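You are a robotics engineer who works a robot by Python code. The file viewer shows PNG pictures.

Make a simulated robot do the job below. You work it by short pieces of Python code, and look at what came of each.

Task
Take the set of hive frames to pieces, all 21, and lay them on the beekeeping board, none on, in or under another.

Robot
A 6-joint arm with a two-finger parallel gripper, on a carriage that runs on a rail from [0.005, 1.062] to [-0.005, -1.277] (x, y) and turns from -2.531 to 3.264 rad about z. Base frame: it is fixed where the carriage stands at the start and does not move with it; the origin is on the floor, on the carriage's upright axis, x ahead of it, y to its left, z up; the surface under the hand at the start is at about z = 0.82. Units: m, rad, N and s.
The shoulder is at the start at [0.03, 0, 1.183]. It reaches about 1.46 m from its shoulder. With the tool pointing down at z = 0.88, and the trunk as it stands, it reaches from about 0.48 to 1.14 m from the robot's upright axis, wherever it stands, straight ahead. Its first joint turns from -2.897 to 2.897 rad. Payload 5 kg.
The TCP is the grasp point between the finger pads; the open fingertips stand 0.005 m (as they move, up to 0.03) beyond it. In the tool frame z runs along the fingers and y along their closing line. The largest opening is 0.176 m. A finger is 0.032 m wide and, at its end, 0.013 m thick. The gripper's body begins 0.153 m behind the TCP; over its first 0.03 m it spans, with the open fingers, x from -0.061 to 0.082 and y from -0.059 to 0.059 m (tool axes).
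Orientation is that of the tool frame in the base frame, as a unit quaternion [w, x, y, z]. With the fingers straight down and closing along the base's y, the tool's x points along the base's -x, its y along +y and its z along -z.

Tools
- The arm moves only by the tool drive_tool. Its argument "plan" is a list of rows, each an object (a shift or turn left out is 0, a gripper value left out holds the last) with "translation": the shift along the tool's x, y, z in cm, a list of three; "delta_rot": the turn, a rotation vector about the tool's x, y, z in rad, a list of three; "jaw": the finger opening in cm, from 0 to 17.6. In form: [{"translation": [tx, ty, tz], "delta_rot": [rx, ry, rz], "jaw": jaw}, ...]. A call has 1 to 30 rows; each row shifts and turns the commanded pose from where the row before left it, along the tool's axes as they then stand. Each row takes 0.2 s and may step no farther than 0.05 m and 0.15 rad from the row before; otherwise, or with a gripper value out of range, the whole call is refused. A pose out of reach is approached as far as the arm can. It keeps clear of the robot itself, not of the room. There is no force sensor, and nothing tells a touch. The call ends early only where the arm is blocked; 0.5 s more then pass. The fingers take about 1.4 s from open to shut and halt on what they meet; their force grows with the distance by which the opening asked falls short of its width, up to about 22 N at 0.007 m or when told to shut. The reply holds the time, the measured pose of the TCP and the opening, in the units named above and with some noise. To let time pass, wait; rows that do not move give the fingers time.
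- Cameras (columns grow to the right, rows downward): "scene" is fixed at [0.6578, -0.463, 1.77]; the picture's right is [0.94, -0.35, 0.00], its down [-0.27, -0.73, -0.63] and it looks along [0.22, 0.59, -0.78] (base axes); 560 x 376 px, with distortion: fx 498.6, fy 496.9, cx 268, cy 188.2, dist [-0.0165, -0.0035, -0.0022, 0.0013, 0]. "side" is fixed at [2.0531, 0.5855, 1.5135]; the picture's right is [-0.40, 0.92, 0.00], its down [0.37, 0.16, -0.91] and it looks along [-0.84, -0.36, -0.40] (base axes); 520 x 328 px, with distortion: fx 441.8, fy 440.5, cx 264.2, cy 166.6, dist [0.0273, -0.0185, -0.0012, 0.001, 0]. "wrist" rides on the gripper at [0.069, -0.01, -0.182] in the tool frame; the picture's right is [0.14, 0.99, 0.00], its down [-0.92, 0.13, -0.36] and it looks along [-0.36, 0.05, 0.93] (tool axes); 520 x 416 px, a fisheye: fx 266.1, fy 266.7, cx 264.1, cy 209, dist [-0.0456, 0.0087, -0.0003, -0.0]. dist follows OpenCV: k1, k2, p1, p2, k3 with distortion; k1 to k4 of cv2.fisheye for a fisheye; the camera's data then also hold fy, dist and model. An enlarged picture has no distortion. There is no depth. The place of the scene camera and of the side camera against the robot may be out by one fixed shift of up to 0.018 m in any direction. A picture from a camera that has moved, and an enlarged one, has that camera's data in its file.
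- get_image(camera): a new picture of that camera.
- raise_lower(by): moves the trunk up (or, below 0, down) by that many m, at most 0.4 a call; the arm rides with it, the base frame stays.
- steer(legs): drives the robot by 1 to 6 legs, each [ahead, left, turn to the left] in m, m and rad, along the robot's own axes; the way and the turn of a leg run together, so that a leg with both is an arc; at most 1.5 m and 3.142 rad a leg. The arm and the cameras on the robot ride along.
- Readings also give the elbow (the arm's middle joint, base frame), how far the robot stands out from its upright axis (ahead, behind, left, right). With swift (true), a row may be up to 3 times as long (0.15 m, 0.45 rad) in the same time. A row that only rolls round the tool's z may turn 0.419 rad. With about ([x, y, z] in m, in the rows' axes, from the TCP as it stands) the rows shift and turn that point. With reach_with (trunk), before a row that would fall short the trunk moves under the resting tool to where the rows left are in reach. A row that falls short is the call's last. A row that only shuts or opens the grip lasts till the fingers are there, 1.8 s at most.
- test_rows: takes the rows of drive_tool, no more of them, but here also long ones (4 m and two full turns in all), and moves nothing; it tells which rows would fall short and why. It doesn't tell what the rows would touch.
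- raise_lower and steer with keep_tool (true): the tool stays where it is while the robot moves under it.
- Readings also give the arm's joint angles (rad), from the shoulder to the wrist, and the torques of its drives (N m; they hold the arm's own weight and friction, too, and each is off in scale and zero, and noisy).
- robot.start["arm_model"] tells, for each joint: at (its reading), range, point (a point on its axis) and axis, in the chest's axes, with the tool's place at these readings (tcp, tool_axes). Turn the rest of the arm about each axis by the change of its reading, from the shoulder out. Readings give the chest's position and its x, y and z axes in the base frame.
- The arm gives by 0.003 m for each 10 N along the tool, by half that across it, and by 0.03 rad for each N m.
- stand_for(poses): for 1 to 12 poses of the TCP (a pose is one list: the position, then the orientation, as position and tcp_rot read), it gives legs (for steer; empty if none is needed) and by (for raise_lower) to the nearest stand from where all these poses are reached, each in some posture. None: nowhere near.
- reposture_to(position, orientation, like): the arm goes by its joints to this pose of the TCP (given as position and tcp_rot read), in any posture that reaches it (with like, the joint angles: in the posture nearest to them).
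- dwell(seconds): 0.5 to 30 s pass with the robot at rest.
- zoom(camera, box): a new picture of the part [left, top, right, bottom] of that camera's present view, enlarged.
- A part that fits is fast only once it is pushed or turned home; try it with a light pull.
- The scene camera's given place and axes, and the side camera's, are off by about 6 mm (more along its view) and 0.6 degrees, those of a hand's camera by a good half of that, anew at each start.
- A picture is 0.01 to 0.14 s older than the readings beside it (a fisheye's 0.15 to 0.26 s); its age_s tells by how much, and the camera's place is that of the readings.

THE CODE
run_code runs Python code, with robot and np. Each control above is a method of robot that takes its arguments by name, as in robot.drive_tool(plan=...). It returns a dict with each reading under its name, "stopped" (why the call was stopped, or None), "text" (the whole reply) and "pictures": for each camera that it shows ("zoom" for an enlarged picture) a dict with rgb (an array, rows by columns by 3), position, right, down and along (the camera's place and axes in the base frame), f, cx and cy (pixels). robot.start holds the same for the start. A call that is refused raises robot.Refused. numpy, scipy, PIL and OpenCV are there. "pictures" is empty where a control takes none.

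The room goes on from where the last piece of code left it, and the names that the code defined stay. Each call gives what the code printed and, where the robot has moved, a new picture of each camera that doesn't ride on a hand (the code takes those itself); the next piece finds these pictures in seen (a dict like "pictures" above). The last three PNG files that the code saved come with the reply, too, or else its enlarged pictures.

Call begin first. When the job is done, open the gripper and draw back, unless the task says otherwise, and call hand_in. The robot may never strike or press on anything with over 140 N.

Request:
begin()

```text
The code runs in /workdir/runs/start0.
time: 0.0
position: [0.5929, 0.0994, 1.2237]
tcp_rot: [0.0, 0.0, 1.0, 0.0]
width: 0.1756
joint angles: [-0.175, 0.199, 0.0, 2.032, 0.0, 0.909, 0.175]
joint torques: [-0.75, -30.52, 0.08, -21.57, -0.03, -0.08, 0.28]
elbow: [0.2018, 0.0296, 1.8086]
trunk travel left (down, up): [-0.15, 0.2]
robot x, y, heading: [0.0014, -0.0005, -0.0]
stands out: [0.655, 0.247, 1.293, 1.508]
chest position: [0.0006, -0.0006, 1.1836]
chest axes: [[1.0, 0.0, 0.0], [0.0, 1.0, 0.0], [0.0, 0.0, 1.0]]
at 0 s; pictures: scene, side
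```

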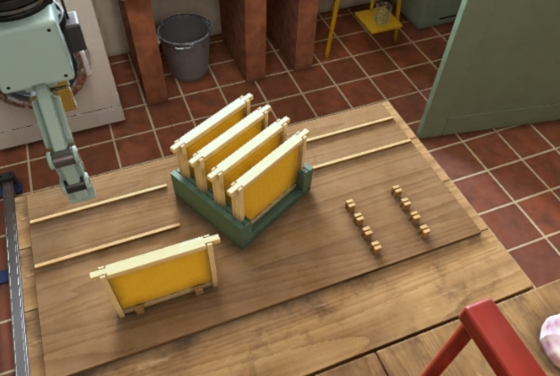

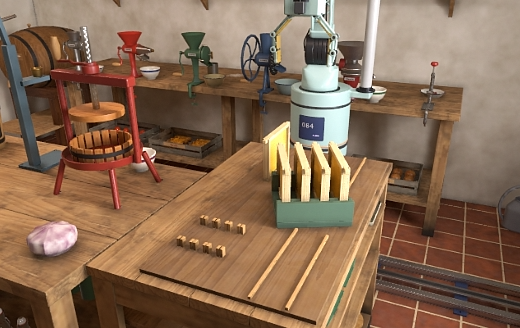

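```python
import json
from PIL import Image
print(robot.start.keys())
print(robot.start['text'])
print(robot.start['arm_model'])
for k,v in robot.start['pictures'].items():
    print(k,{a:b for a,b in v.items() if a!='rgb'})
r=robot.zoom(camera='scene',box=[150,70,340,260])
r=robot.zoom(camera='scene',box=[70,210,240,340])
r=robot.zoom(camera='scene',box=[320,160,460,270])
print(r['text'])
```

```text
dict_keys(['stopped', 'text', 'time', 'position', 'tcp_rot', 'width', 'joint angles', 'joint torques', 'elbow', 'trunk travel left (down, up)', 'robot x, y, heading', 'stands out', 'chest position', 'chest axes', 'pictures', 'arm_model'])
time: 0.0
position: [0.5929, 0.0994, 1.2237]
tcp_rot: [0.0, 0.0, 1.0, 0.0]
width: 0.1756
joint angles: [-0.175, 0.199, 0.0, 2.032, 0.0, 0.909, 0.175]
joint torques: [-0.75, -30.52, 0.08, -21.57, -0.03, -0.08, 0.28]
elbow: [0.2018, 0.0296, 1.8086]
trunk travel left (down, up): [-0.15, 0.2]
robot x, y, heading: [0.0014, -0.0005, -0.0]
stands out: [0.655, 0.247, 1.293, 1.508]
chest position: [0.0006, -0.0006, 1.1836]
chest axes: [[1.0, 0.0, 0.0], [0.0, 1.0, 0.0], [0.0, 0.0, 1.0]]
{'at': [-0.17471, 0.19967, 0.0, 2.03226, -0.00017, 0.90967, 0.17471], 'range': [[-2.86234, 2.86234], [-1.46608, 2.05949], [0.0, 0.0], [0.03491, 2.56563], [-2.86234, 2.86234], [-2.00713, 2.00713], [-3.00197, 3.00197]], 'point': [[0.03, 0.0, -0.178], [0.03, 0.0, 0.0], [0.0681, 0.0067, 0.191], [0.2004, 0.0301, 0.6278], [0.3446, 0.0555, 0.5708], [0.5932, 0.0994, 0.3744], [0.5932, 0.0994, 0.3044]], 'axis': [[0.0, 0.0, -1.0], [-0.1738, 0.9848, 0.0], [0.0, 0.0, 0.0], [-0.1738, 0.9848, 0.0], [0.7773, 0.1372, -0.614], [-0.1739, 0.9848, -0.0001], [0.0, -0.0001, -1.0]], 'slides': [False, False, False, False, False, False, False], 'tcp': [0.5932, 0.0994, 0.0414], 'tool_axes': [[-1.0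, -0.0001, 0.0], [-0.0001, 1.0, -0.0001], [0.0, -0.0001, -1.0]]}
scene {'position': array([ 0.6578, -0.463 ,  1.77  ]), 'right': array([ 0.9362, -0.3514,  0.    ]), 'down': array([-0.2739, -0.7297, -0.6265]), 'along': array([ 0.2202,  0.5865, -0.7794]), 'f': 498.6, 'cx': 268.0, 'cy': 188.2, 'fy': 496.9, 'dist': array([-0.0165, -0.0035, -0.0022,  0.0013,  0.    ]), 'model': 'radial', 'age_s': 0.052}
wrist {'position': array([0.525 , 0.0887, 1.4056]), 'right': array([-0.1382,  0.9904,  0.001 ]), 'down': array([0.9233, 0.1284, 0.3617]), 'along': array([ 0.3582,  0.051 , -0.9323]), 'f': 266.1, 'cx': 264.1, 'cy': 209.0, 'fy': 266.7, 'dist': array([-0.0456,  0.0087, -0.0003, -0.    ]), 'model': 'fisheye', 'age_s': 0.216}
side {'position': array([2.0531, 0.5855, 1.5135]), 'right': array([-0.3974,  0.9177,  0.    ]), 'down': array([ 0.3709,  0.1606, -0.9147]), 'along': array([-0.8393, -0.3635, -0.4042]), 'f': 441.8, 'cx': 264.2, 'cy': 166.6, 'fy': 440.5, 'dist': array([ 0.0273, -0.0185, -0.0012,  0.001 ,  0.    ]), 'model': 'radial', 'age_s': 0.057}
3.39 times; it has an f, cx and cy of its own
at 0 s; pictures: 002_zoom.png, 003_zoom.png, 004_zoom.png
```

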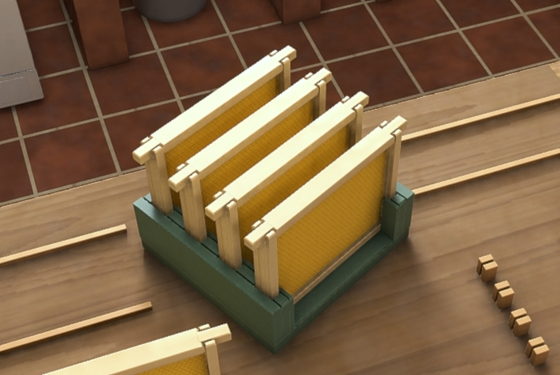

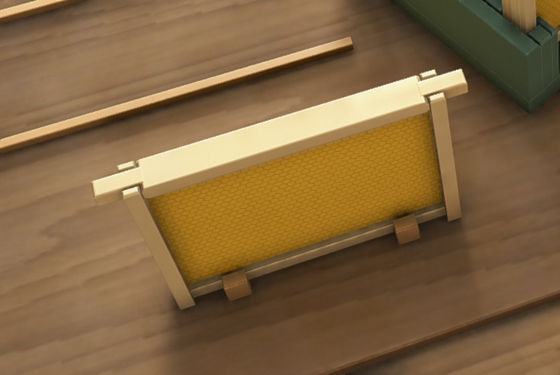

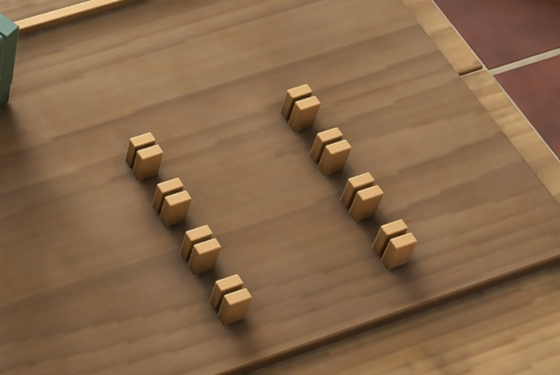

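```python
r=robot.zoom(camera='side',box=[250,110,380,240])
r=robot.zoom(camera='side',box=[130,190,340,328])
r=robot.get_image(camera='wrist')
Image.fromarray(r['pictures']['wrist']['rgb']).resize((1040,832),Image.LANCZOS).save('w.png')
r=robot.zoom(camera='side',box=[250,110,380,240]); Image.fromarray(r['pictures']['zoom']['rgb']).resize((1040,656),Image.LANCZOS).save('a.png')
r=robot.zoom(camera='side',box=[130,190,340,328]); Image.fromarray(r['pictures']['zoom']['rgb']).resize((1040,656),Image.LANCZOS).save('b.png')
```

```text
at 0 s; pictures: w.png, a.png, b.png
```

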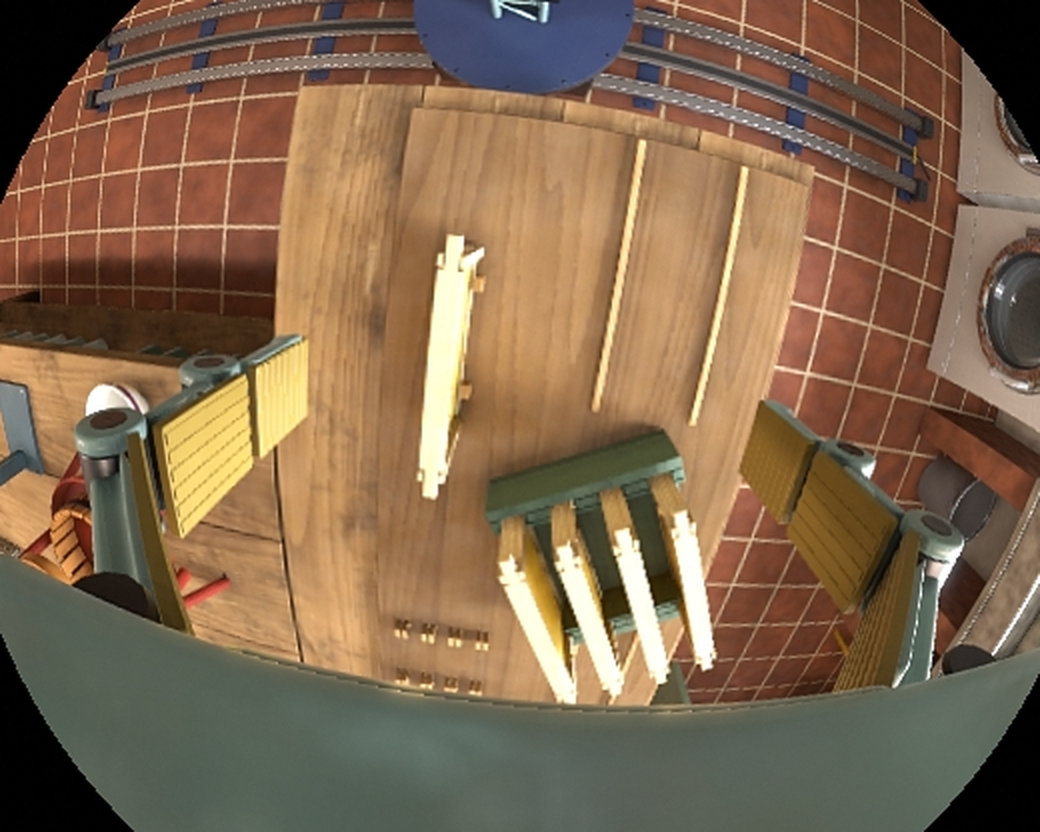

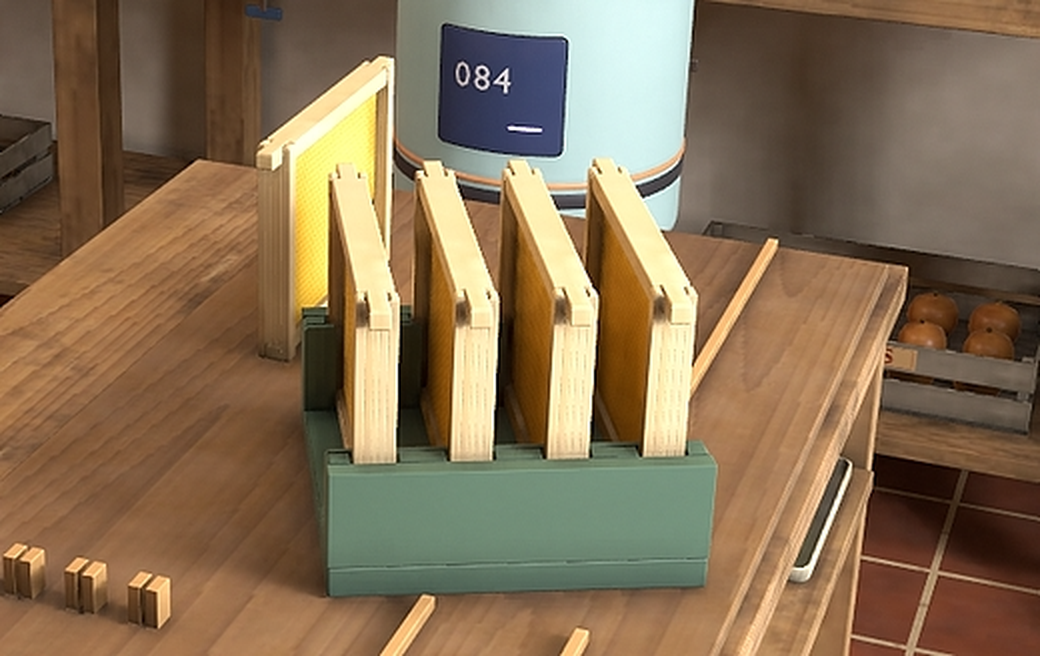

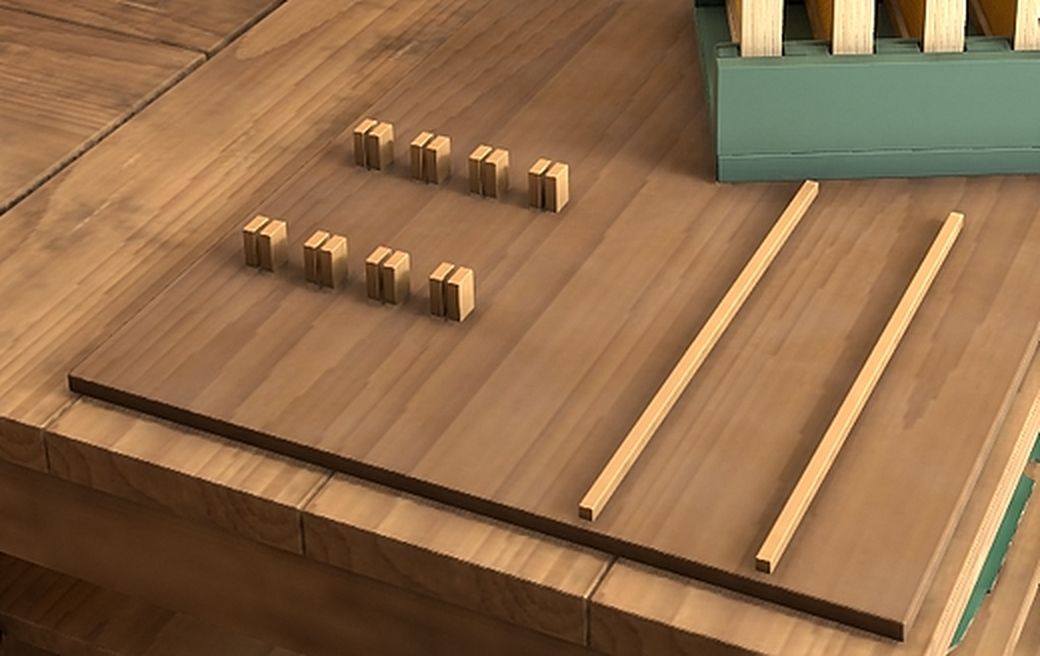

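```python
import cv2
from scipy.spatial.transform import Rotation as Rot
def q2R(q): return Rot.from_quat([q[1],q[2],q[3],q[0]]).as_matrix()
def R2q(R):
    x,y,z,w=Rot.from_matrix(R).as_quat(); return [w,x,y,z]
def camR(p): return np.array([p['right'],p['down'],p['along']],float)
def Kof(p): return np.array([[p['f'],0,p['cx']],[0,p.get('fy',p['f']),p['cy']],[0,0,1.]])
def ray(p,uv):
    uv=np.array(uv,float).reshape(-1,1,2)
    m=p.get('model')
    if m=='fisheye': n=cv2.fisheye.undistortPoints(uv,Kof(p),np.array(p['dist'],float))
    elif m=='radial': n=cv2.undistortPoints(uv,Kof(p),np.array(p['dist'],float))
    else: n=(uv-[p['cx'],p['cy']])/[p['f'],p.get('fy',p['f'])]
    n=n.reshape(-1,2); d=np.c_[n,np.ones(len(n))]@camR(p)
    return d/np.linalg.norm(d,axis=1)[:,None]
def onz(p,uv,z):
    d=ray(p,uv); o=np.array(p['position']); return o+d*((z-o[2])/d[:,2])[:,None]
def proj(p,X):
    X=np.array(X,float).reshape(-1,3); c=(X-np.array(p['position']))@camR(p).T
    m=p.get('model')
    if m=='fisheye':
        r=np.hypot(c[:,0],c[:,1]); th=np.arctan2(r,c[:,2]); k=p['dist']
        td=th*(1+k[0]*th**2+k[1]*th**4+k[2]*th**6+k[3]*th**8); s=td/np.maximum(r,1e-9)
        return np.c_[c[:,0]*s*p['f']+p['cx'],c[:,1]*s*p['fy']+p['cy']]
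    if m=='radial': return cv2.projectPoints(c,np.zeros(3),np.zeros(3),Kof(p),np.array(p['dist'],float))[0].reshape(-1,2)
    return np.c_[c[:,0]/c[:,2]*p['f']+p['cx'],c[:,1]/c[:,2]*p.get('fy',p['f'])+p['cy']]
def tri(obs):
    A=np.zeros((3,3));b=np.zeros(3);L=[]
    for p,uv in obs:
        d=ray(p,uv)[0];o=np.array(p['position']);M=np.eye(3)-np.outer(d,d);A+=M;b+=M@o;L.append((M,o))
    X=np.linalg.solve(A,b); return X,[round(float(np.linalg.norm(M@(X-o))),4) for M,o in L]
np.set_printoptions(precision=4,suppress=True,linewidth=160)
def ortho(p,z,xr,yr,res=0.001):
    # picture: right = +x, up = +y
    xs=np.arange(xr[0],xr[1],res); ys=np.arange(yr[1],yr[0],-res)
    X,Y=np.meshgrid(xs,ys); uv=proj(p,np.c_[X.ravel(),Y.ravel(),np.full(X.size,z)]).reshape(X.shape+(2,)).astype(np.float32)
    im=cv2.remap(np.ascontiguousarray(p['rgb']),uv[...,0],uv[...,1],cv2.INTER_CUBIC)
    return im
def grid(im,xr,yr,res,step=0.1):
    im=im.copy()
    for x in np.arange(np.ceil(xr[0]/step)*step,xr[1],step):
        u=int(round((x-xr[0])/res)); cv2.line(im,(u,0),(u,im.shape[0]),(0,255,255),1); cv2.putText(im,'%.2f'%x,(u+2,12),0,0.4,(255,255,255),1)
    for y in np.arange(np.ceil(yr[0]/step)*step,yr[1],step):
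        v=int(round((yr[1]-y)/res)); cv2.line(im,(0,v),(im.shape[1],v),(0,255,255),1); cv2.putText(im,'%.2f'%y,(2,v-2),0,0.4,(255,255,255),1)
    return im
def save(n,im): Image.fromarray(im).save(n+'.png')
S0=robot.start['pictures']
xr=(0.25,1.65);yr=(-0.3,0.6)
for k in ['scene','side','wrist']:
    save('o_'+k,grid(ortho(S0[k],0.82,xr,yr,0.00125),xr,yr,0.00125))
print({a:b for a,b in r['pictures']['zoom'].items() if a!='rgb'})
```

```text
{'position': array([2.0531, 0.5855, 1.5135]), 'right': array([-0.3974,  0.9177,  0.    ]), 'down': array([ 0.3709,  0.1606, -0.9147]), 'along': array([-0.8393, -0.3635, -0.4042]), 'f': 1047.1, 'cx': 329.1, 'cy': -55.7, 'age_s': 0.057}
at 0 s; pictures: o_scene.png, o_side.png, o_wrist.png
```

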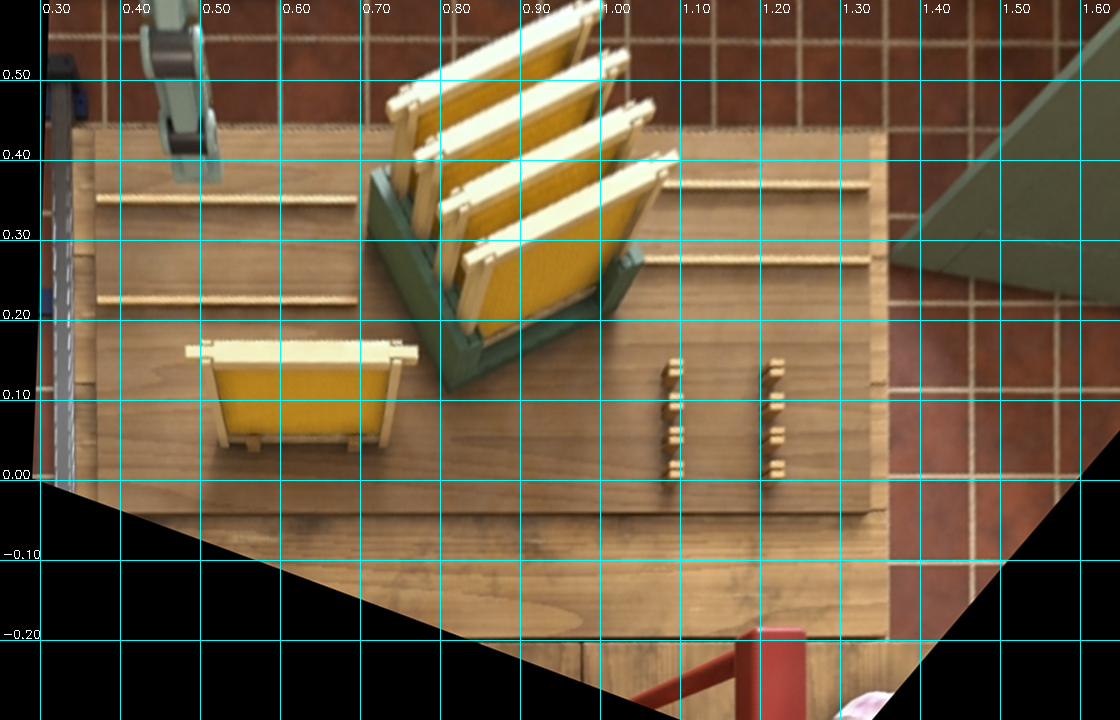

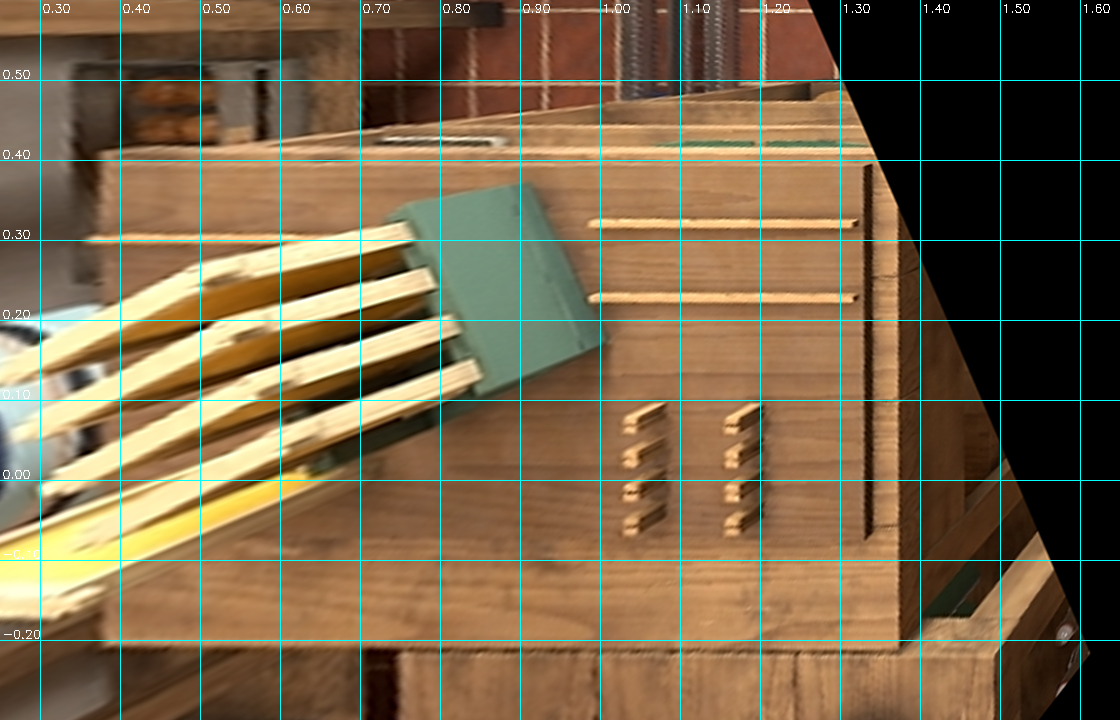

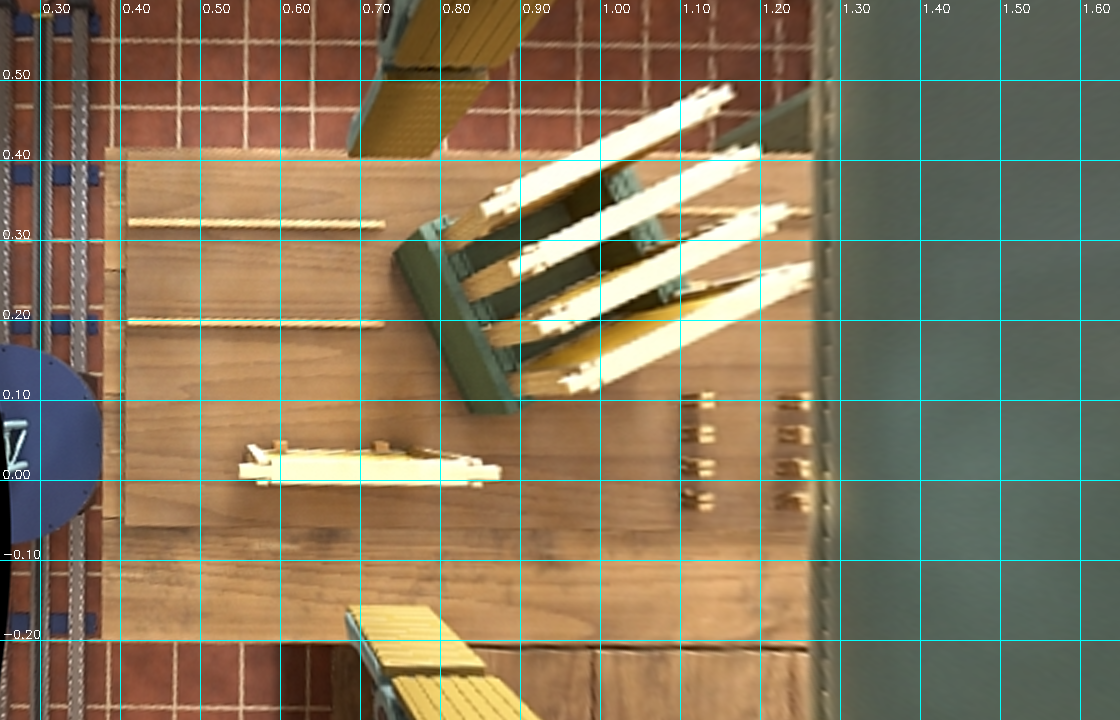

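```python
D0=np.diag([-1.,1,-1])
def Rz(a): return Rot.from_euler('z',a,degrees=True).as_matrix()
def Ry(a): return Rot.from_euler('y',a,degrees=True).as_matrix()
def Rx(a): return Rot.from_euler('x',a,degrees=True).as_matrix()
def ori(yaw=0,tilt=0,roll=0):
    # tilt>0: fingers point forward (along yaw heading); closing line stays horizontal
    return Rz(yaw)@Rx(roll)@Ry(-tilt)@D0
class St: pass
st=St(); st.p=np.array(robot.start['position']); st.R=q2R(robot.start['tcp_rot']); st.jaw=17.6; st.last=robot.start
def rows_to(p0,R0,p1,R1,step=0.04,rstep=0.12):
    rv=Rot.from_matrix(R0.T@R1).as_rotvec()
    n=max(1,int(np.ceil(max(np.linalg.norm(p1-p0)/step,np.linalg.norm(rv)/rstep))))
    rows=[];R=R0
    for i in range(n):
        rows.append({'translation':[float(v) for v in R.T@(p1-p0)/n*100],'delta_rot':[float(v) for v in rv/n]})
        R=R@Rot.from_rotvec(rv/n).as_matrix()
    return rows
def report(r,tag=''):
    p=np.array(r['position']);R=q2R(r['tcp_rot'])
    print(tag,'t=%.1f'%r['time'],'p',p,'err mm',np.round((p-st.p)*1000,1),'rot err deg',np.round(np.degrees(Rot.from_matrix(R@st.R.T).as_rotvec()),2),'w',r['width'],'STOP '+str(r['stopped']) if r['stopped'] else '')
def sync(r=None):
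    r=r or st.last
    st.p=np.array(r['position']);st.R=q2R(r['tcp_rot'])
class Stop(Exception): pass
def go(p=None,R=None,jaw=None,step=0.04,rstep=0.12,quiet=False,tag='',strict=True,**kw):
    p=st.p.copy() if p is None else np.array(p,float); R=st.R if R is None else R
    rows=rows_to(st.p,st.R,p,R,step,rstep)
    if jaw is not None: rows[0]['jaw']=float(jaw); st.jaw=jaw
    for i in range(0,len(rows),30):
        r=robot.drive_tool(plan=rows[i:i+30],**kw); st.last=r
        if r['stopped']:
            st.p=p;st.R=R;report(r,tag); sync(r)
            if strict: raise Stop(r['text'])
            return r
    st.p=p;st.R=R
    if not quiet: report(r,tag)
    return r
def test(p,R):
    rows=rows_to(st.p,st.R,np.array(p,float),R,0.1,0.3)
    return robot.test_rows(plan=rows)['text']
print(test([0.85,0.22,1.2],ori(25)))
r=go([0.80,0.2,1.2],ori(25))
print(r['text']); print(r['pictures'].keys())
```

```text
every row is in reach
 t=1.7 p [0.7998 0.2023 1.1998] err mm [-0.2  2.3 -0.2] rot err deg [-0.31  0.87  0.07] w 0.1756 
time: 1.7
position: [0.7998, 0.2023, 1.1998]
tcp_rot: [-0.008, -0.217, 0.976, -0.001]
width: 0.1756
joint angles: [-0.258, 0.531, 0.0, 1.546, -0.002, 1.082, -0.178]
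joint torques: [-0.27, -47.23, 0.98, -24.85, 0.25, 1.16, 0.54]
elbow: [0.3827, 0.0922, 1.7203]
joints allow a turn about the tool's z of: [3.142, -2.793]
trunk travel left (down, up): [-0.15, 0.2]
robot x, y, heading: [0.0014, -0.0005, -0.0]
stands out: [0.866, 0.247, 1.293, 1.508]
chest position: [0.0004, -0.0008, 1.1836]
chest axes: [[1.0, 0.0, 0.0002], [0.0, 1.0, 0.0002], [-0.0002, -0.0002, 1.0]]
dict_keys([])
at 2 s; pictures: scene, side
```

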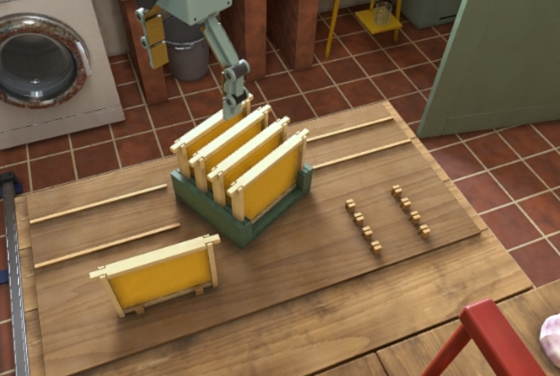

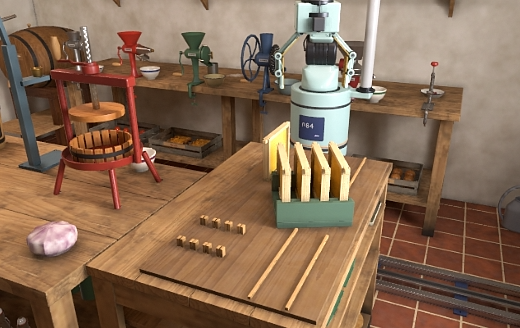

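```python
def shot(cam='wrist'):
    r=robot.get_image(camera=cam); p=r['pictures'][cam]; p['r']={k:v for k,v in r.items() if k!='pictures'}; return p
def zm(box,cam='wrist'):
    r=robot.zoom(camera=cam,box=[int(round(b)) for b in box]); p=r['pictures']['zoom']; p['r']={k:v for k,v in r.items() if k!='pictures'}; return p
def up(im,s=2): return cv2.resize(np.ascontiguousarray(im),None,fx=s,fy=s,interpolation=cv2.INTER_CUBIC)
robot.dwell(seconds=0.5)
p=shot(); print({a:b for a,b in p.items() if a!='rgb'})
save('w',up(p['rgb']))
z=zm([180,110,380,270]); print({a:b for a,b in z.items() if a!='rgb'}); save('a',up(z['rgb']))
```

```text
{'position': array([0.7418, 0.1633, 1.3812]), 'right': array([-0.5469,  0.8372, -0.0017]), 'down': array([0.7798, 0.5101, 0.363 ]), 'along': array([ 0.3048,  0.1972, -0.9318]), 'f': 266.1, 'cx': 264.1, 'cy': 209.0, 'fy': 266.7, 'dist': array([-0.0456,  0.0087, -0.0003, -0.    ]), 'model': 'fisheye', 'age_s': 0.218, 'r': {'stopped': None, 'text': 'taken', 'taken': ''}}
{'position': array([0.7418, 0.1633, 1.3812]), 'right': array([-0.5469,  0.8372, -0.0017]), 'down': array([0.7798, 0.5101, 0.363 ]), 'along': array([ 0.3048,  0.1972, -0.9318]), 'f': 613.8, 'cx': 213.4, 'cy': 312.9, 'age_s': 0.218, 'r': {'stopped': None, 'text': '2.31 times; it has an f, cx and cy of its own', '2.31 times; it has an f, cx and cy of its own': ''}}
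at 2 s; pictures: scene, side, w.png, a.png
```

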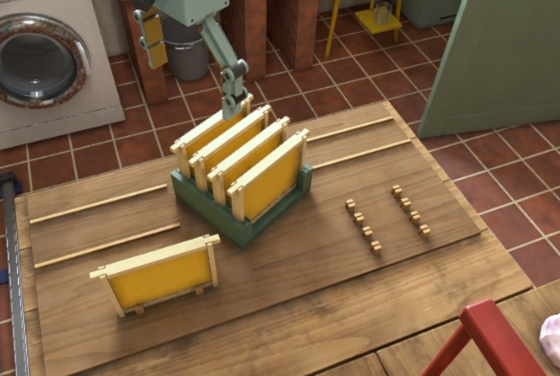

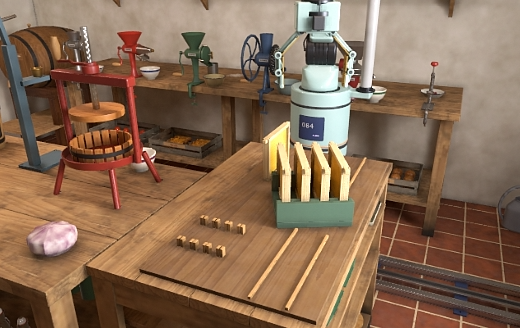

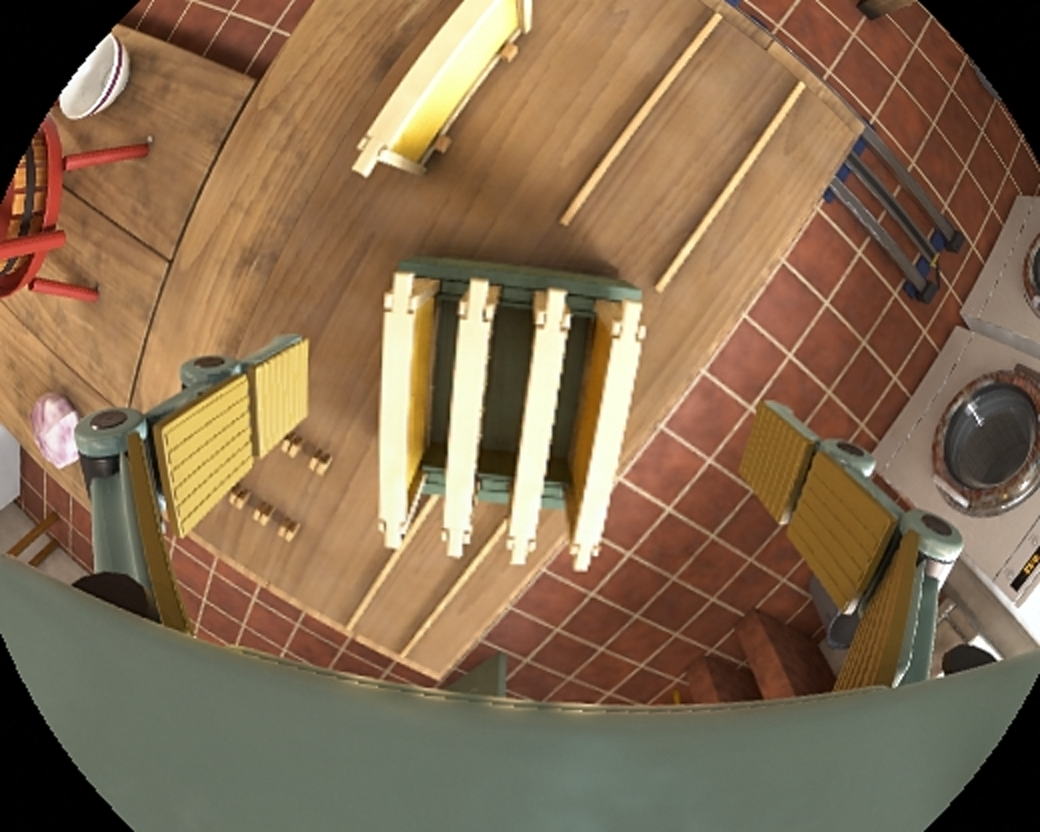

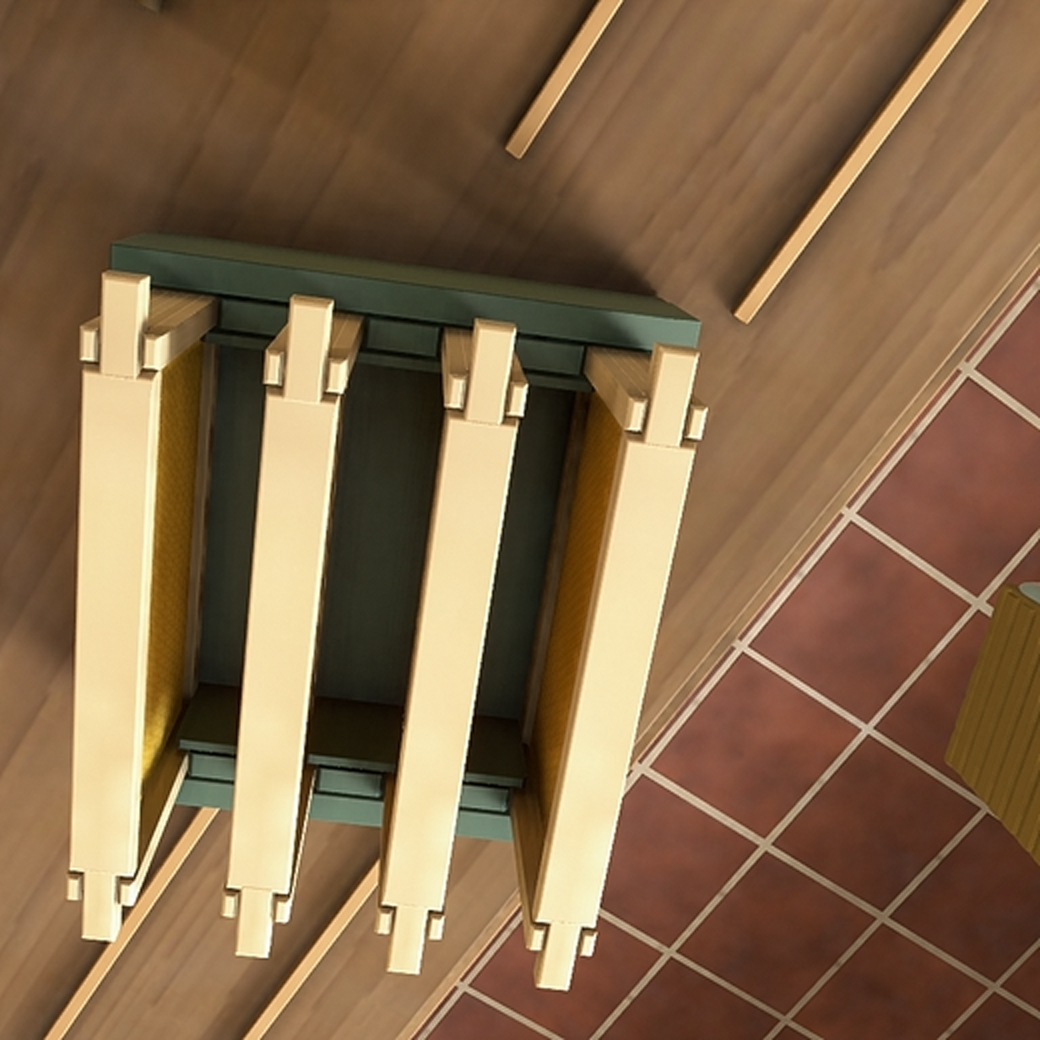

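```python
def look(X,half,cam='wrist',p=None):
    p=p or shot(cam); u,v=proj(p,X)[0]
    H,W=p['rgb'].shape[:2]
    return zm([max(0,u-half),max(0,v-half),min(W,u+half),min(H,v+half)],cam)
JC=np.array([0.865,0.235,0.95])
views=[z]
for P,R in [([0.90,0.25,1.14],ori(25)),([0.86,0.21,1.15],ori(115)),([0.87,0.24,1.15],ori(170)),([0.86,0.27,1.15],ori(-65)),([0.80,0.20,1.12],ori(25,25)),([0.88,0.12,1.12],ori(25,0,25))]:
    print(test(P,R))
    go(P,R); robot.dwell(seconds=0.5)
    views.append(look(JC,105))
def mosaic(ims,cols=2,s=1):
    h=max(i.shape[0] for i in ims);w=max(i.shape[1] for i in ims)
    rows=int(np.ceil(len(ims)/cols));M=np.zeros((rows*h,cols*w,3),np.uint8)
    for k,i in enumerate(ims): M[(k//cols)*h:(k//cols)*h+i.shape[0],(k%cols)*w:(k%cols)*w+i.shape[1]]=i
    return up(M,s) if s!=1 else M
save('a',mosaic([v['rgb'] for v in views[1:]],3))
```

```text
every row is in reach
 t=3.5 p [0.9018 0.2522 1.1428] err mm [1.8 2.2 2.8] rot err deg [-0.37  0.62  0.18] w 0.1756 
every row is in reach
 t=7.2 p [0.8588 0.2116 1.1504] err mm [-1.2  1.6  0.4] rot err deg [ 0.23 -0.28  0.16] w 0.1756 
every row is in reach
 t=9.7 p [0.87   0.2399 1.1509] err mm [ 0.  -0.1  0.9] rot err deg [-0.23  0.02  0.36] w 0.176 
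would fall short: row 2, 3, 4, 5, 6, 7, 8 (row 2: joint 6 at its end (1 is at the shoulder); short by 0.002 m and 0.209 rad; another posture of the arm reaches the last pose; with reach_with the robot looks for a place from which the rows are in reach)
 t=11.3 p [0.8689 0.247  1.1508] err mm [  8.9 -23.    0.8] rot err deg [  -0.28   -0.45 -105.6 ] w 0.176 
would fall short: row 1, 2, 3, 4, 5, 6 (row 1: joint 6 at its end (1 is at the shoulder); short by 0.014 m and 0.262 rad; another posture of the arm reaches the last pose; with reach_with the robot looks for a place from which the rows are in reach)
 t=12.4 p [0.8652 0.25   1.1494] err mm [65.2 50.  29.4] rot err deg [-34.96  -8.   163.05] w 0.176 
every row is in reach
 t=14.5 p [0.8107 0.3455 1.1275] err mm [-69.3 225.5   7.5] rot err deg [-35.    -8.16 162.87] w 0.1756
at 15 s; pictures: scene, side, a.png
```

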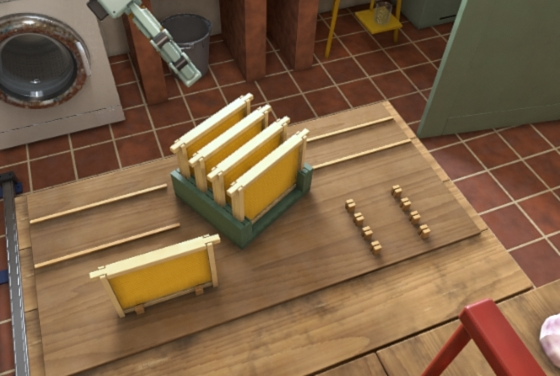

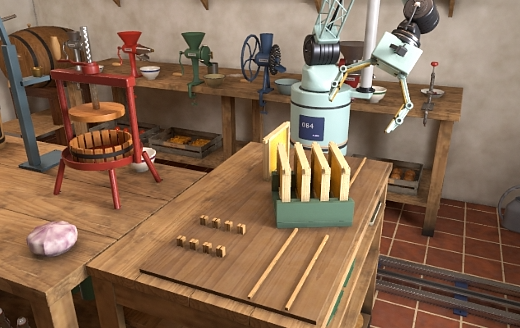

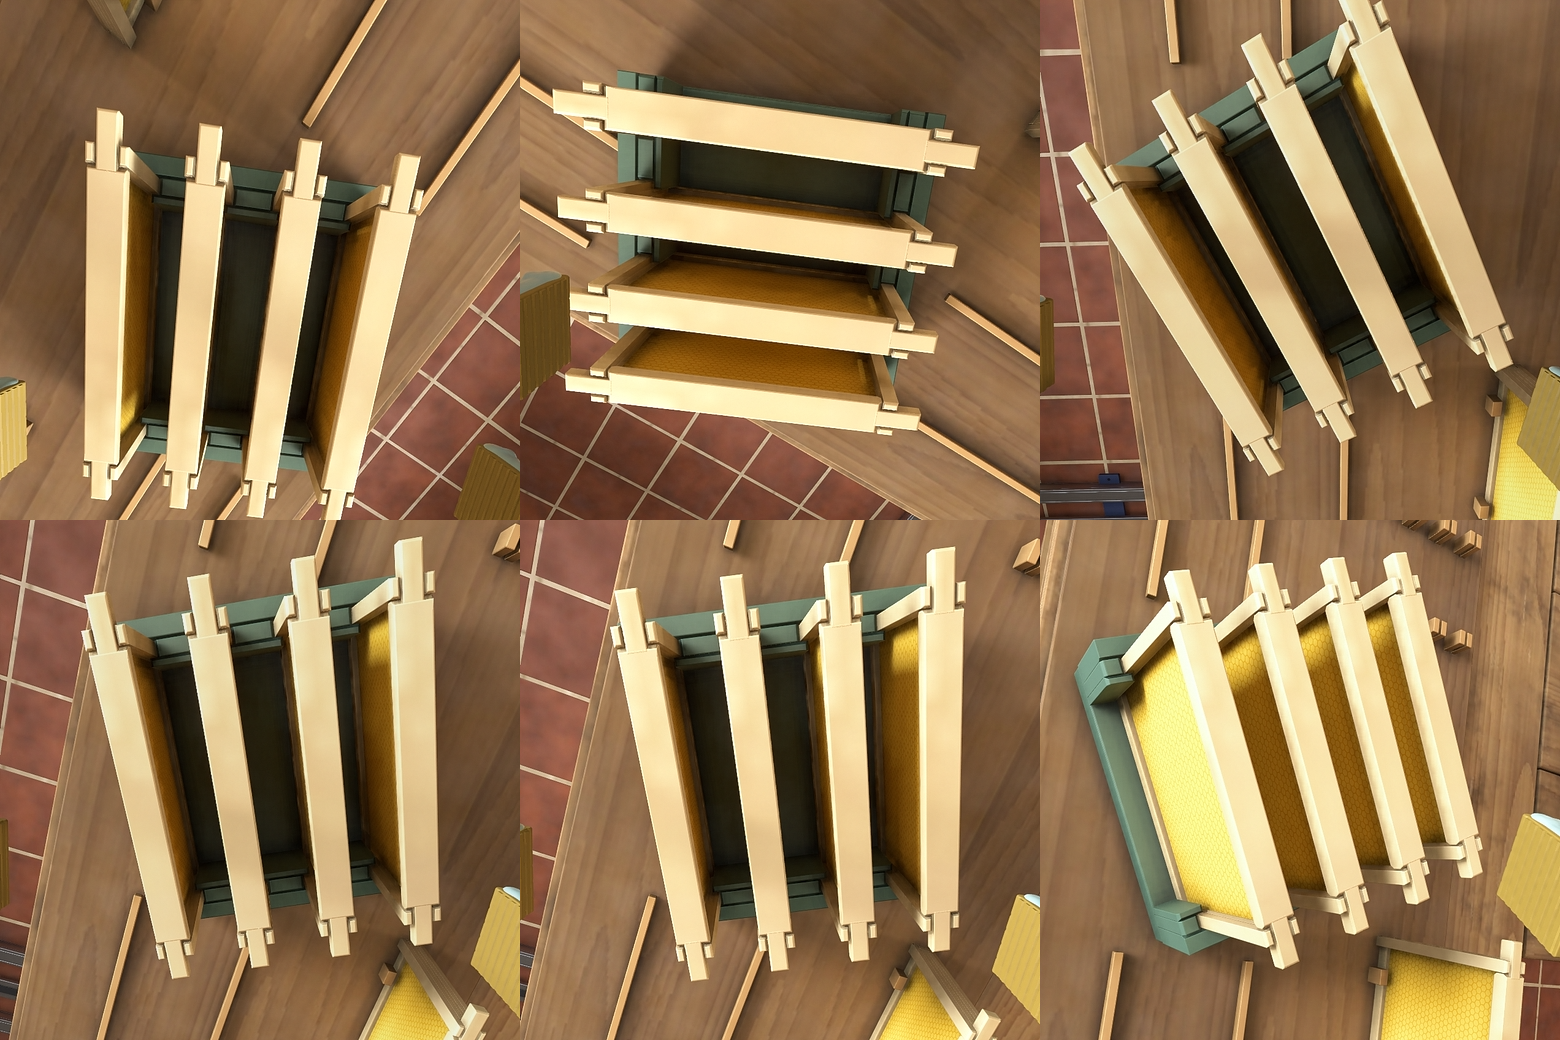

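```python
print(st.last['text'])
def go(p=None,R=None,jaw=None,step=0.04,rstep=0.12,quiet=False,tag='',tol=0.008,chk=True,**kw):
    p=st.p.copy() if p is None else np.array(p,float); R=st.R if R is None else R
    rows=rows_to(st.p,st.R,p,R,step,rstep)
    if chk:
        t=robot.test_rows(plan=rows_to(st.p,st.R,p,R,0.05,0.2))['text']
        if 'every row is in reach' not in t: raise Stop('TEST: '+t)
    if jaw is not None: rows[0]['jaw']=float(jaw); st.jaw=jaw
    for i in range(0,len(rows),30):
        r=robot.drive_tool(plan=rows[i:i+30],**kw); st.last=r
        if r['stopped'] or 'short' in r['text']:
            st.p=p;st.R=R;report(r,tag); sync(r); raise Stop(r['text'])
    st.p=p;st.R=R
    e=np.linalg.norm(np.array(r['position'])-p); er=np.degrees(Rot.from_matrix(q2R(r['tcp_rot'])@R.T).magnitude())
    if e>tol or er>3:
        report(r,tag); raise Stop('pose error\n'+r['text'])
    if not quiet: report(r,tag)
    return r
sync()
go([0.85,0.25,1.17],ori(150))
go([0.85,0.25,1.17],ori(60))
for P,R in [([0.86,0.27,1.15],ori(-65)),([0.80,0.20,1.12],ori(25,25)),([0.88,0.12,1.12],ori(25,0,25))]:
    go(P,R); robot.dwell(seconds=0.5)
    views.append(look(JC,110))
save('a',mosaic([v['rgb'] for v in views[-3:]],3))
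```

```text
time: 14.5
position: [0.8107, 0.3455, 1.1275]
tcp_rot: [0.208, 0.949, 0.049, 0.23]
width: 0.1756
joint angles: [-0.642, 0.616, 0.0, 1.712, -0.866, 0.85, -2.0]
joint torques: [-3.96, -51.5, 0.2, -20.54, -1.37, 0.63, 0.25]
elbow: [0.3602, 0.248, 1.6861]
joints allow a turn about the tool's z of: [4.887, -0.873]
trunk travel left (down, up): [-0.15, 0.2]
robot x, y, heading: [0.0014, -0.0005, -0.0]
stands out: [0.828, 0.247, 1.293, 1.508]
chest position: [0.0007, -0.0008, 1.1836]
chest axes: [[1.0, -0.0002, -0.0001], [0.0002, 1.0, 0.0002], [0.0001, -0.0002, 1.0]]
 t=17.1 p [0.8506 0.2528 1.1721] err mm [0.6 2.8 2.1] rot err deg [-0.14 -0.08  0.09] w 0.1761 
 t=20.3 p [0.8504 0.2522 1.1702] err mm [0.4 2.2 0.2] rot err deg [-0.21  0.14 -0.1 ] w 0.1761 
 t=24.6 p [0.8596 0.2726 1.15  ] err mm [-0.4  2.6  0. ] rot err deg [-0.23  0.28 -0.09] w 0.1761 
 t=28.5 p [0.8007 0.2011 1.1215] err mm [0.7 1.1 1.5] rot err deg [-0.49  0.04  0.1 ] w 0.1761 
 t=30.7 p [0.882  0.1198 1.1213] err mm [ 2.  -0.2  1.3] rot err deg [-0.59  0.35  0.07] w 0.1761
at 31 s; pictures: scene, side, a.png
```

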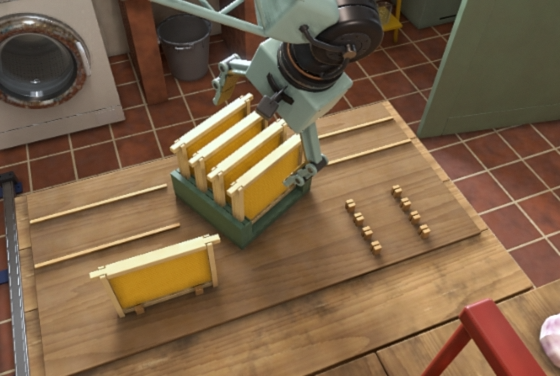

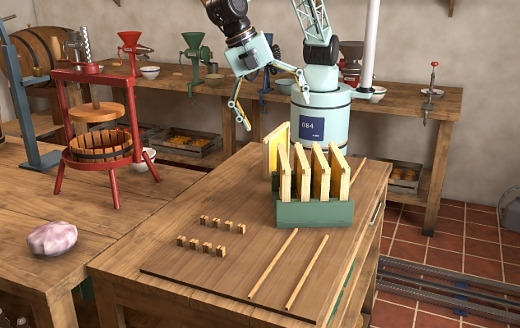

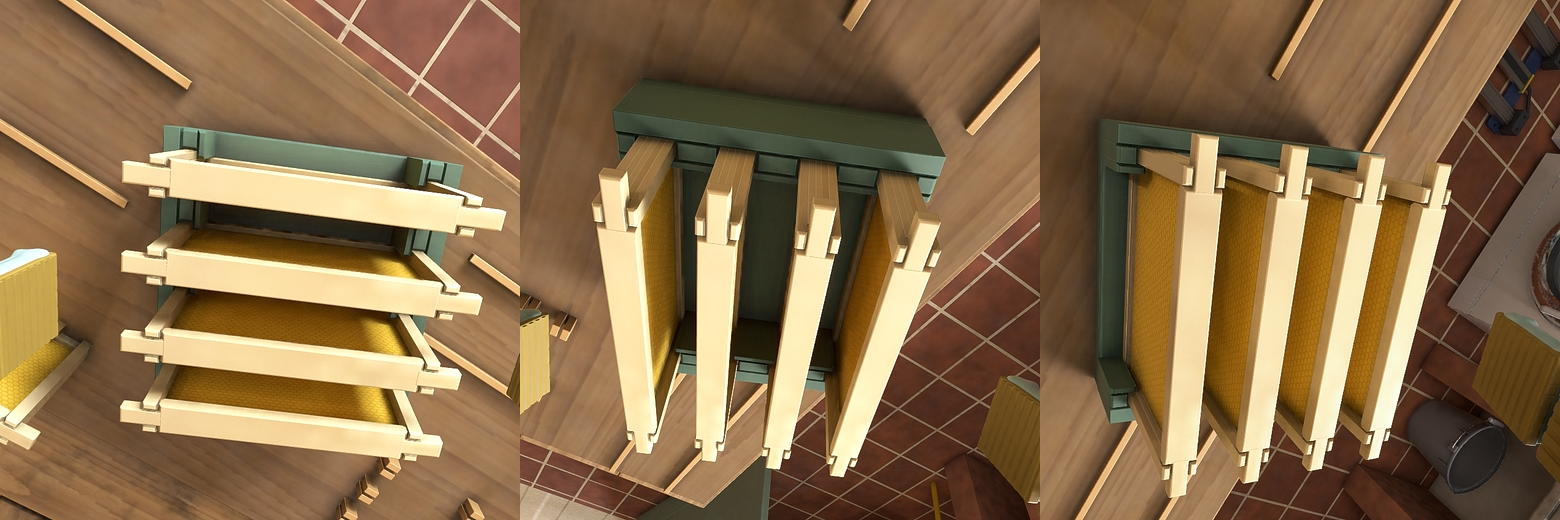

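```python
from scipy.optimize import least_squares
obs={ # view: {pt:(u,v)}
0:{'An':(63,136),'Bn':(156,148.5),'Cn':(247.5,160),'Dn':(338,173),'Af':(49,469.5),'Bf':(126.5,478),'Cf':(202,486.5),'Df':(276,494.5)},
1:{'An':(110,110),'Bn':(211,125),'Cn':(311,140),'Dn':(410,155),'Af':(100,499),'Bf':(178,508),'Cf':(255,517)},
2:{'Af':(33,101),'An':(458,158),'Bf':(37,207),'Bn':(435,255),'Cn':(416,342),'Df':(46,380),'Dn':(400,419)},
4:{'Df':(94,74),'Cf':(198,55),'Bf':(302,38),'Af':(407,20),'Dn':(180,457),'Cn':(260,446),'Bn':(342,435),'An':(423,424)},
7:{'Dn':(122,172),'Df':(504,220),'Cn':(121,261),'Cf':(481,305),'Bn':(121,339),'Bf':(460,379),'An':(121,411),'Af':(441,446)},
}
names=['An','Bn','Cn','Dn','Af','Bf','Cf','Df']
X0={}
for n in names:
    X,e=tri([(views[v],o[n]) for v,o in obs.items() if n in o]); X0[n]=X; print(n,X,e)
def corr(p,h):
    q=dict(p); C=camR(p); 
    u,s,vt=np.linalg.svd(C); C=u@vt
    C2=Rot.from_rotvec(h[:3]).as_matrix()@C
    q['position']=np.array(p['position'])+C.T@h[3:6]; q['right'],q['down'],q['along']=C2
    return q
def res(x):
    h=x[:6];X=x[6:].reshape(-1,3);out=[]
    for v,o in obs.items():
        q=corr(views[v],h)
        for n,uv in o.items(): out+=list(proj(q,X[names.index(n)])[0]-np.array(uv)+0.5)
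    return np.r_[out,h[:3]/0.006,h[3:]/0.003]
s=least_squares(res,np.r_[np.zeros(6),np.array([X0[n] for n in names]).ravel()])
print(s.x[:6],np.sqrt(np.mean(s.fun**2))); X=s.x[6:].reshape(-1,3); print(X)
for i in range(4):
    d=X[i+4]-X[i]; print((X[i]+X[i+4])/2,np.linalg.norm(d),np.degrees(np.arctan2(d[1],d[0])))
HE=s.x[:6]
for k,vs in enumerate([[0,1,2,3],[4,6,7,8]]):
    ims=[]
    for v in vs:
        im=up(views[v]['rgb']);
        for uv in proj(corr(views[v],HE),X): cv2.circle(im,(int(uv[0]*2+1),int(uv[1]*2+1)),3,(255,0,0),-1)
        ims.append(im)
    if k==1: save('a',mosaic(ims,2))
```

```text
An [0.8197 0.1049 1.0025] [0.0018, 0.0035, 0.0034, 0.0035, 0.0029]
Bn [0.7953 0.1549 1.0016] [0.002, 0.0032, 0.0029, 0.0037, 0.0025]
Cn [0.7709 0.2053 1.0023] [0.0014, 0.0032, 0.0028, 0.0023, 0.002]
Dn [0.7468 0.2556 1.0033] [0.0015, 0.0034, 0.0036, 0.0015, 0.0022]
Af [1.0339 0.2087 1.0013] [0.0022, 0.003, 0.0025, 0.0026, 0.0019]
Bf [1.0089 0.2595 1.0025] [0.0021, 0.003, 0.0021, 0.0033, 0.002]
Cf [0.9836 0.3098 1.0058] [0.001, 0.0032, 0.0038, 0.0017]
Df [0.9605 0.3595 1.0029] [0.0024, 0.0027, 0.0017, 0.0019]
[-0.0101 -0.0079  0.0166 -0.0041  0.0046  0.0018] 1.0985787660961845
[[0.8228 0.1052 1.0047]
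 [0.7979 0.1544 1.0042]
 [0.7729 0.2038 1.0048]
 [0.7482 0.2532 1.0059]
 [1.0328 0.2116 1.0035]
 [1.0071 0.2614 1.0051]
 [0.9817 0.3106 1.0063]
 [0.9567 0.36   1.0056]]
[0.9278 0.1584 1.0041] 0.2354158460319821 26.87563190328325
[0.9025 0.2079 1.0046] 0.23489387971551381 27.08745933805289
[0.8773 0.2572 1.0056] 0.2345200059149871 27.087343929358223
[0.8525 0.3066 1.0058] 0.2343073116389884 27.143519162611064
at 31 s; pictures: none, as the robot has not moved
```

```python
go([0.95,0.15,1.15],ori(23.4))
def jaw(w,n=1):
    r=robot.drive_tool(plan=[{'jaw':float(w)}]+[{}]*(n-1)); st.last=r; st.jaw=w; return r
FG={}
for w in [6,3,0]:
    r=jaw(w); r=robot.dwell(seconds=0.5); print(r['width'],r['position'],r['tcp_rot'])
    FG[w]=(r,look(st.p+[0,0,0.05],45,'side'),look(st.p+[0,0,0.05],70,'scene'),shot())
save('a',mosaic([FG[w][1]['rgb'] for w in FG]+[FG[w][2]['rgb'] for w in FG],3))
save('b',mosaic([FG[w][3]['rgb'] for w in FG],3))
```

```text
t=32.6 p [0.9509 0.1522 1.1509] err mm [0.9 2.2 0.9] rot err deg [-0.43  0.38  0.03] w 0.1761 
0.06 [0.9511, 0.152, 1.151] [-0.002, -0.204, 0.979, -0.002]
0.0301 [0.9511, 0.152, 1.151] [-0.002, -0.204, 0.979, -0.003]
0.0001 [0.9511, 0.1521, 1.151] [-0.002, -0.204, 0.979, -0.003]
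at 37 s; pictures: scene, side, a.png, b.png
```

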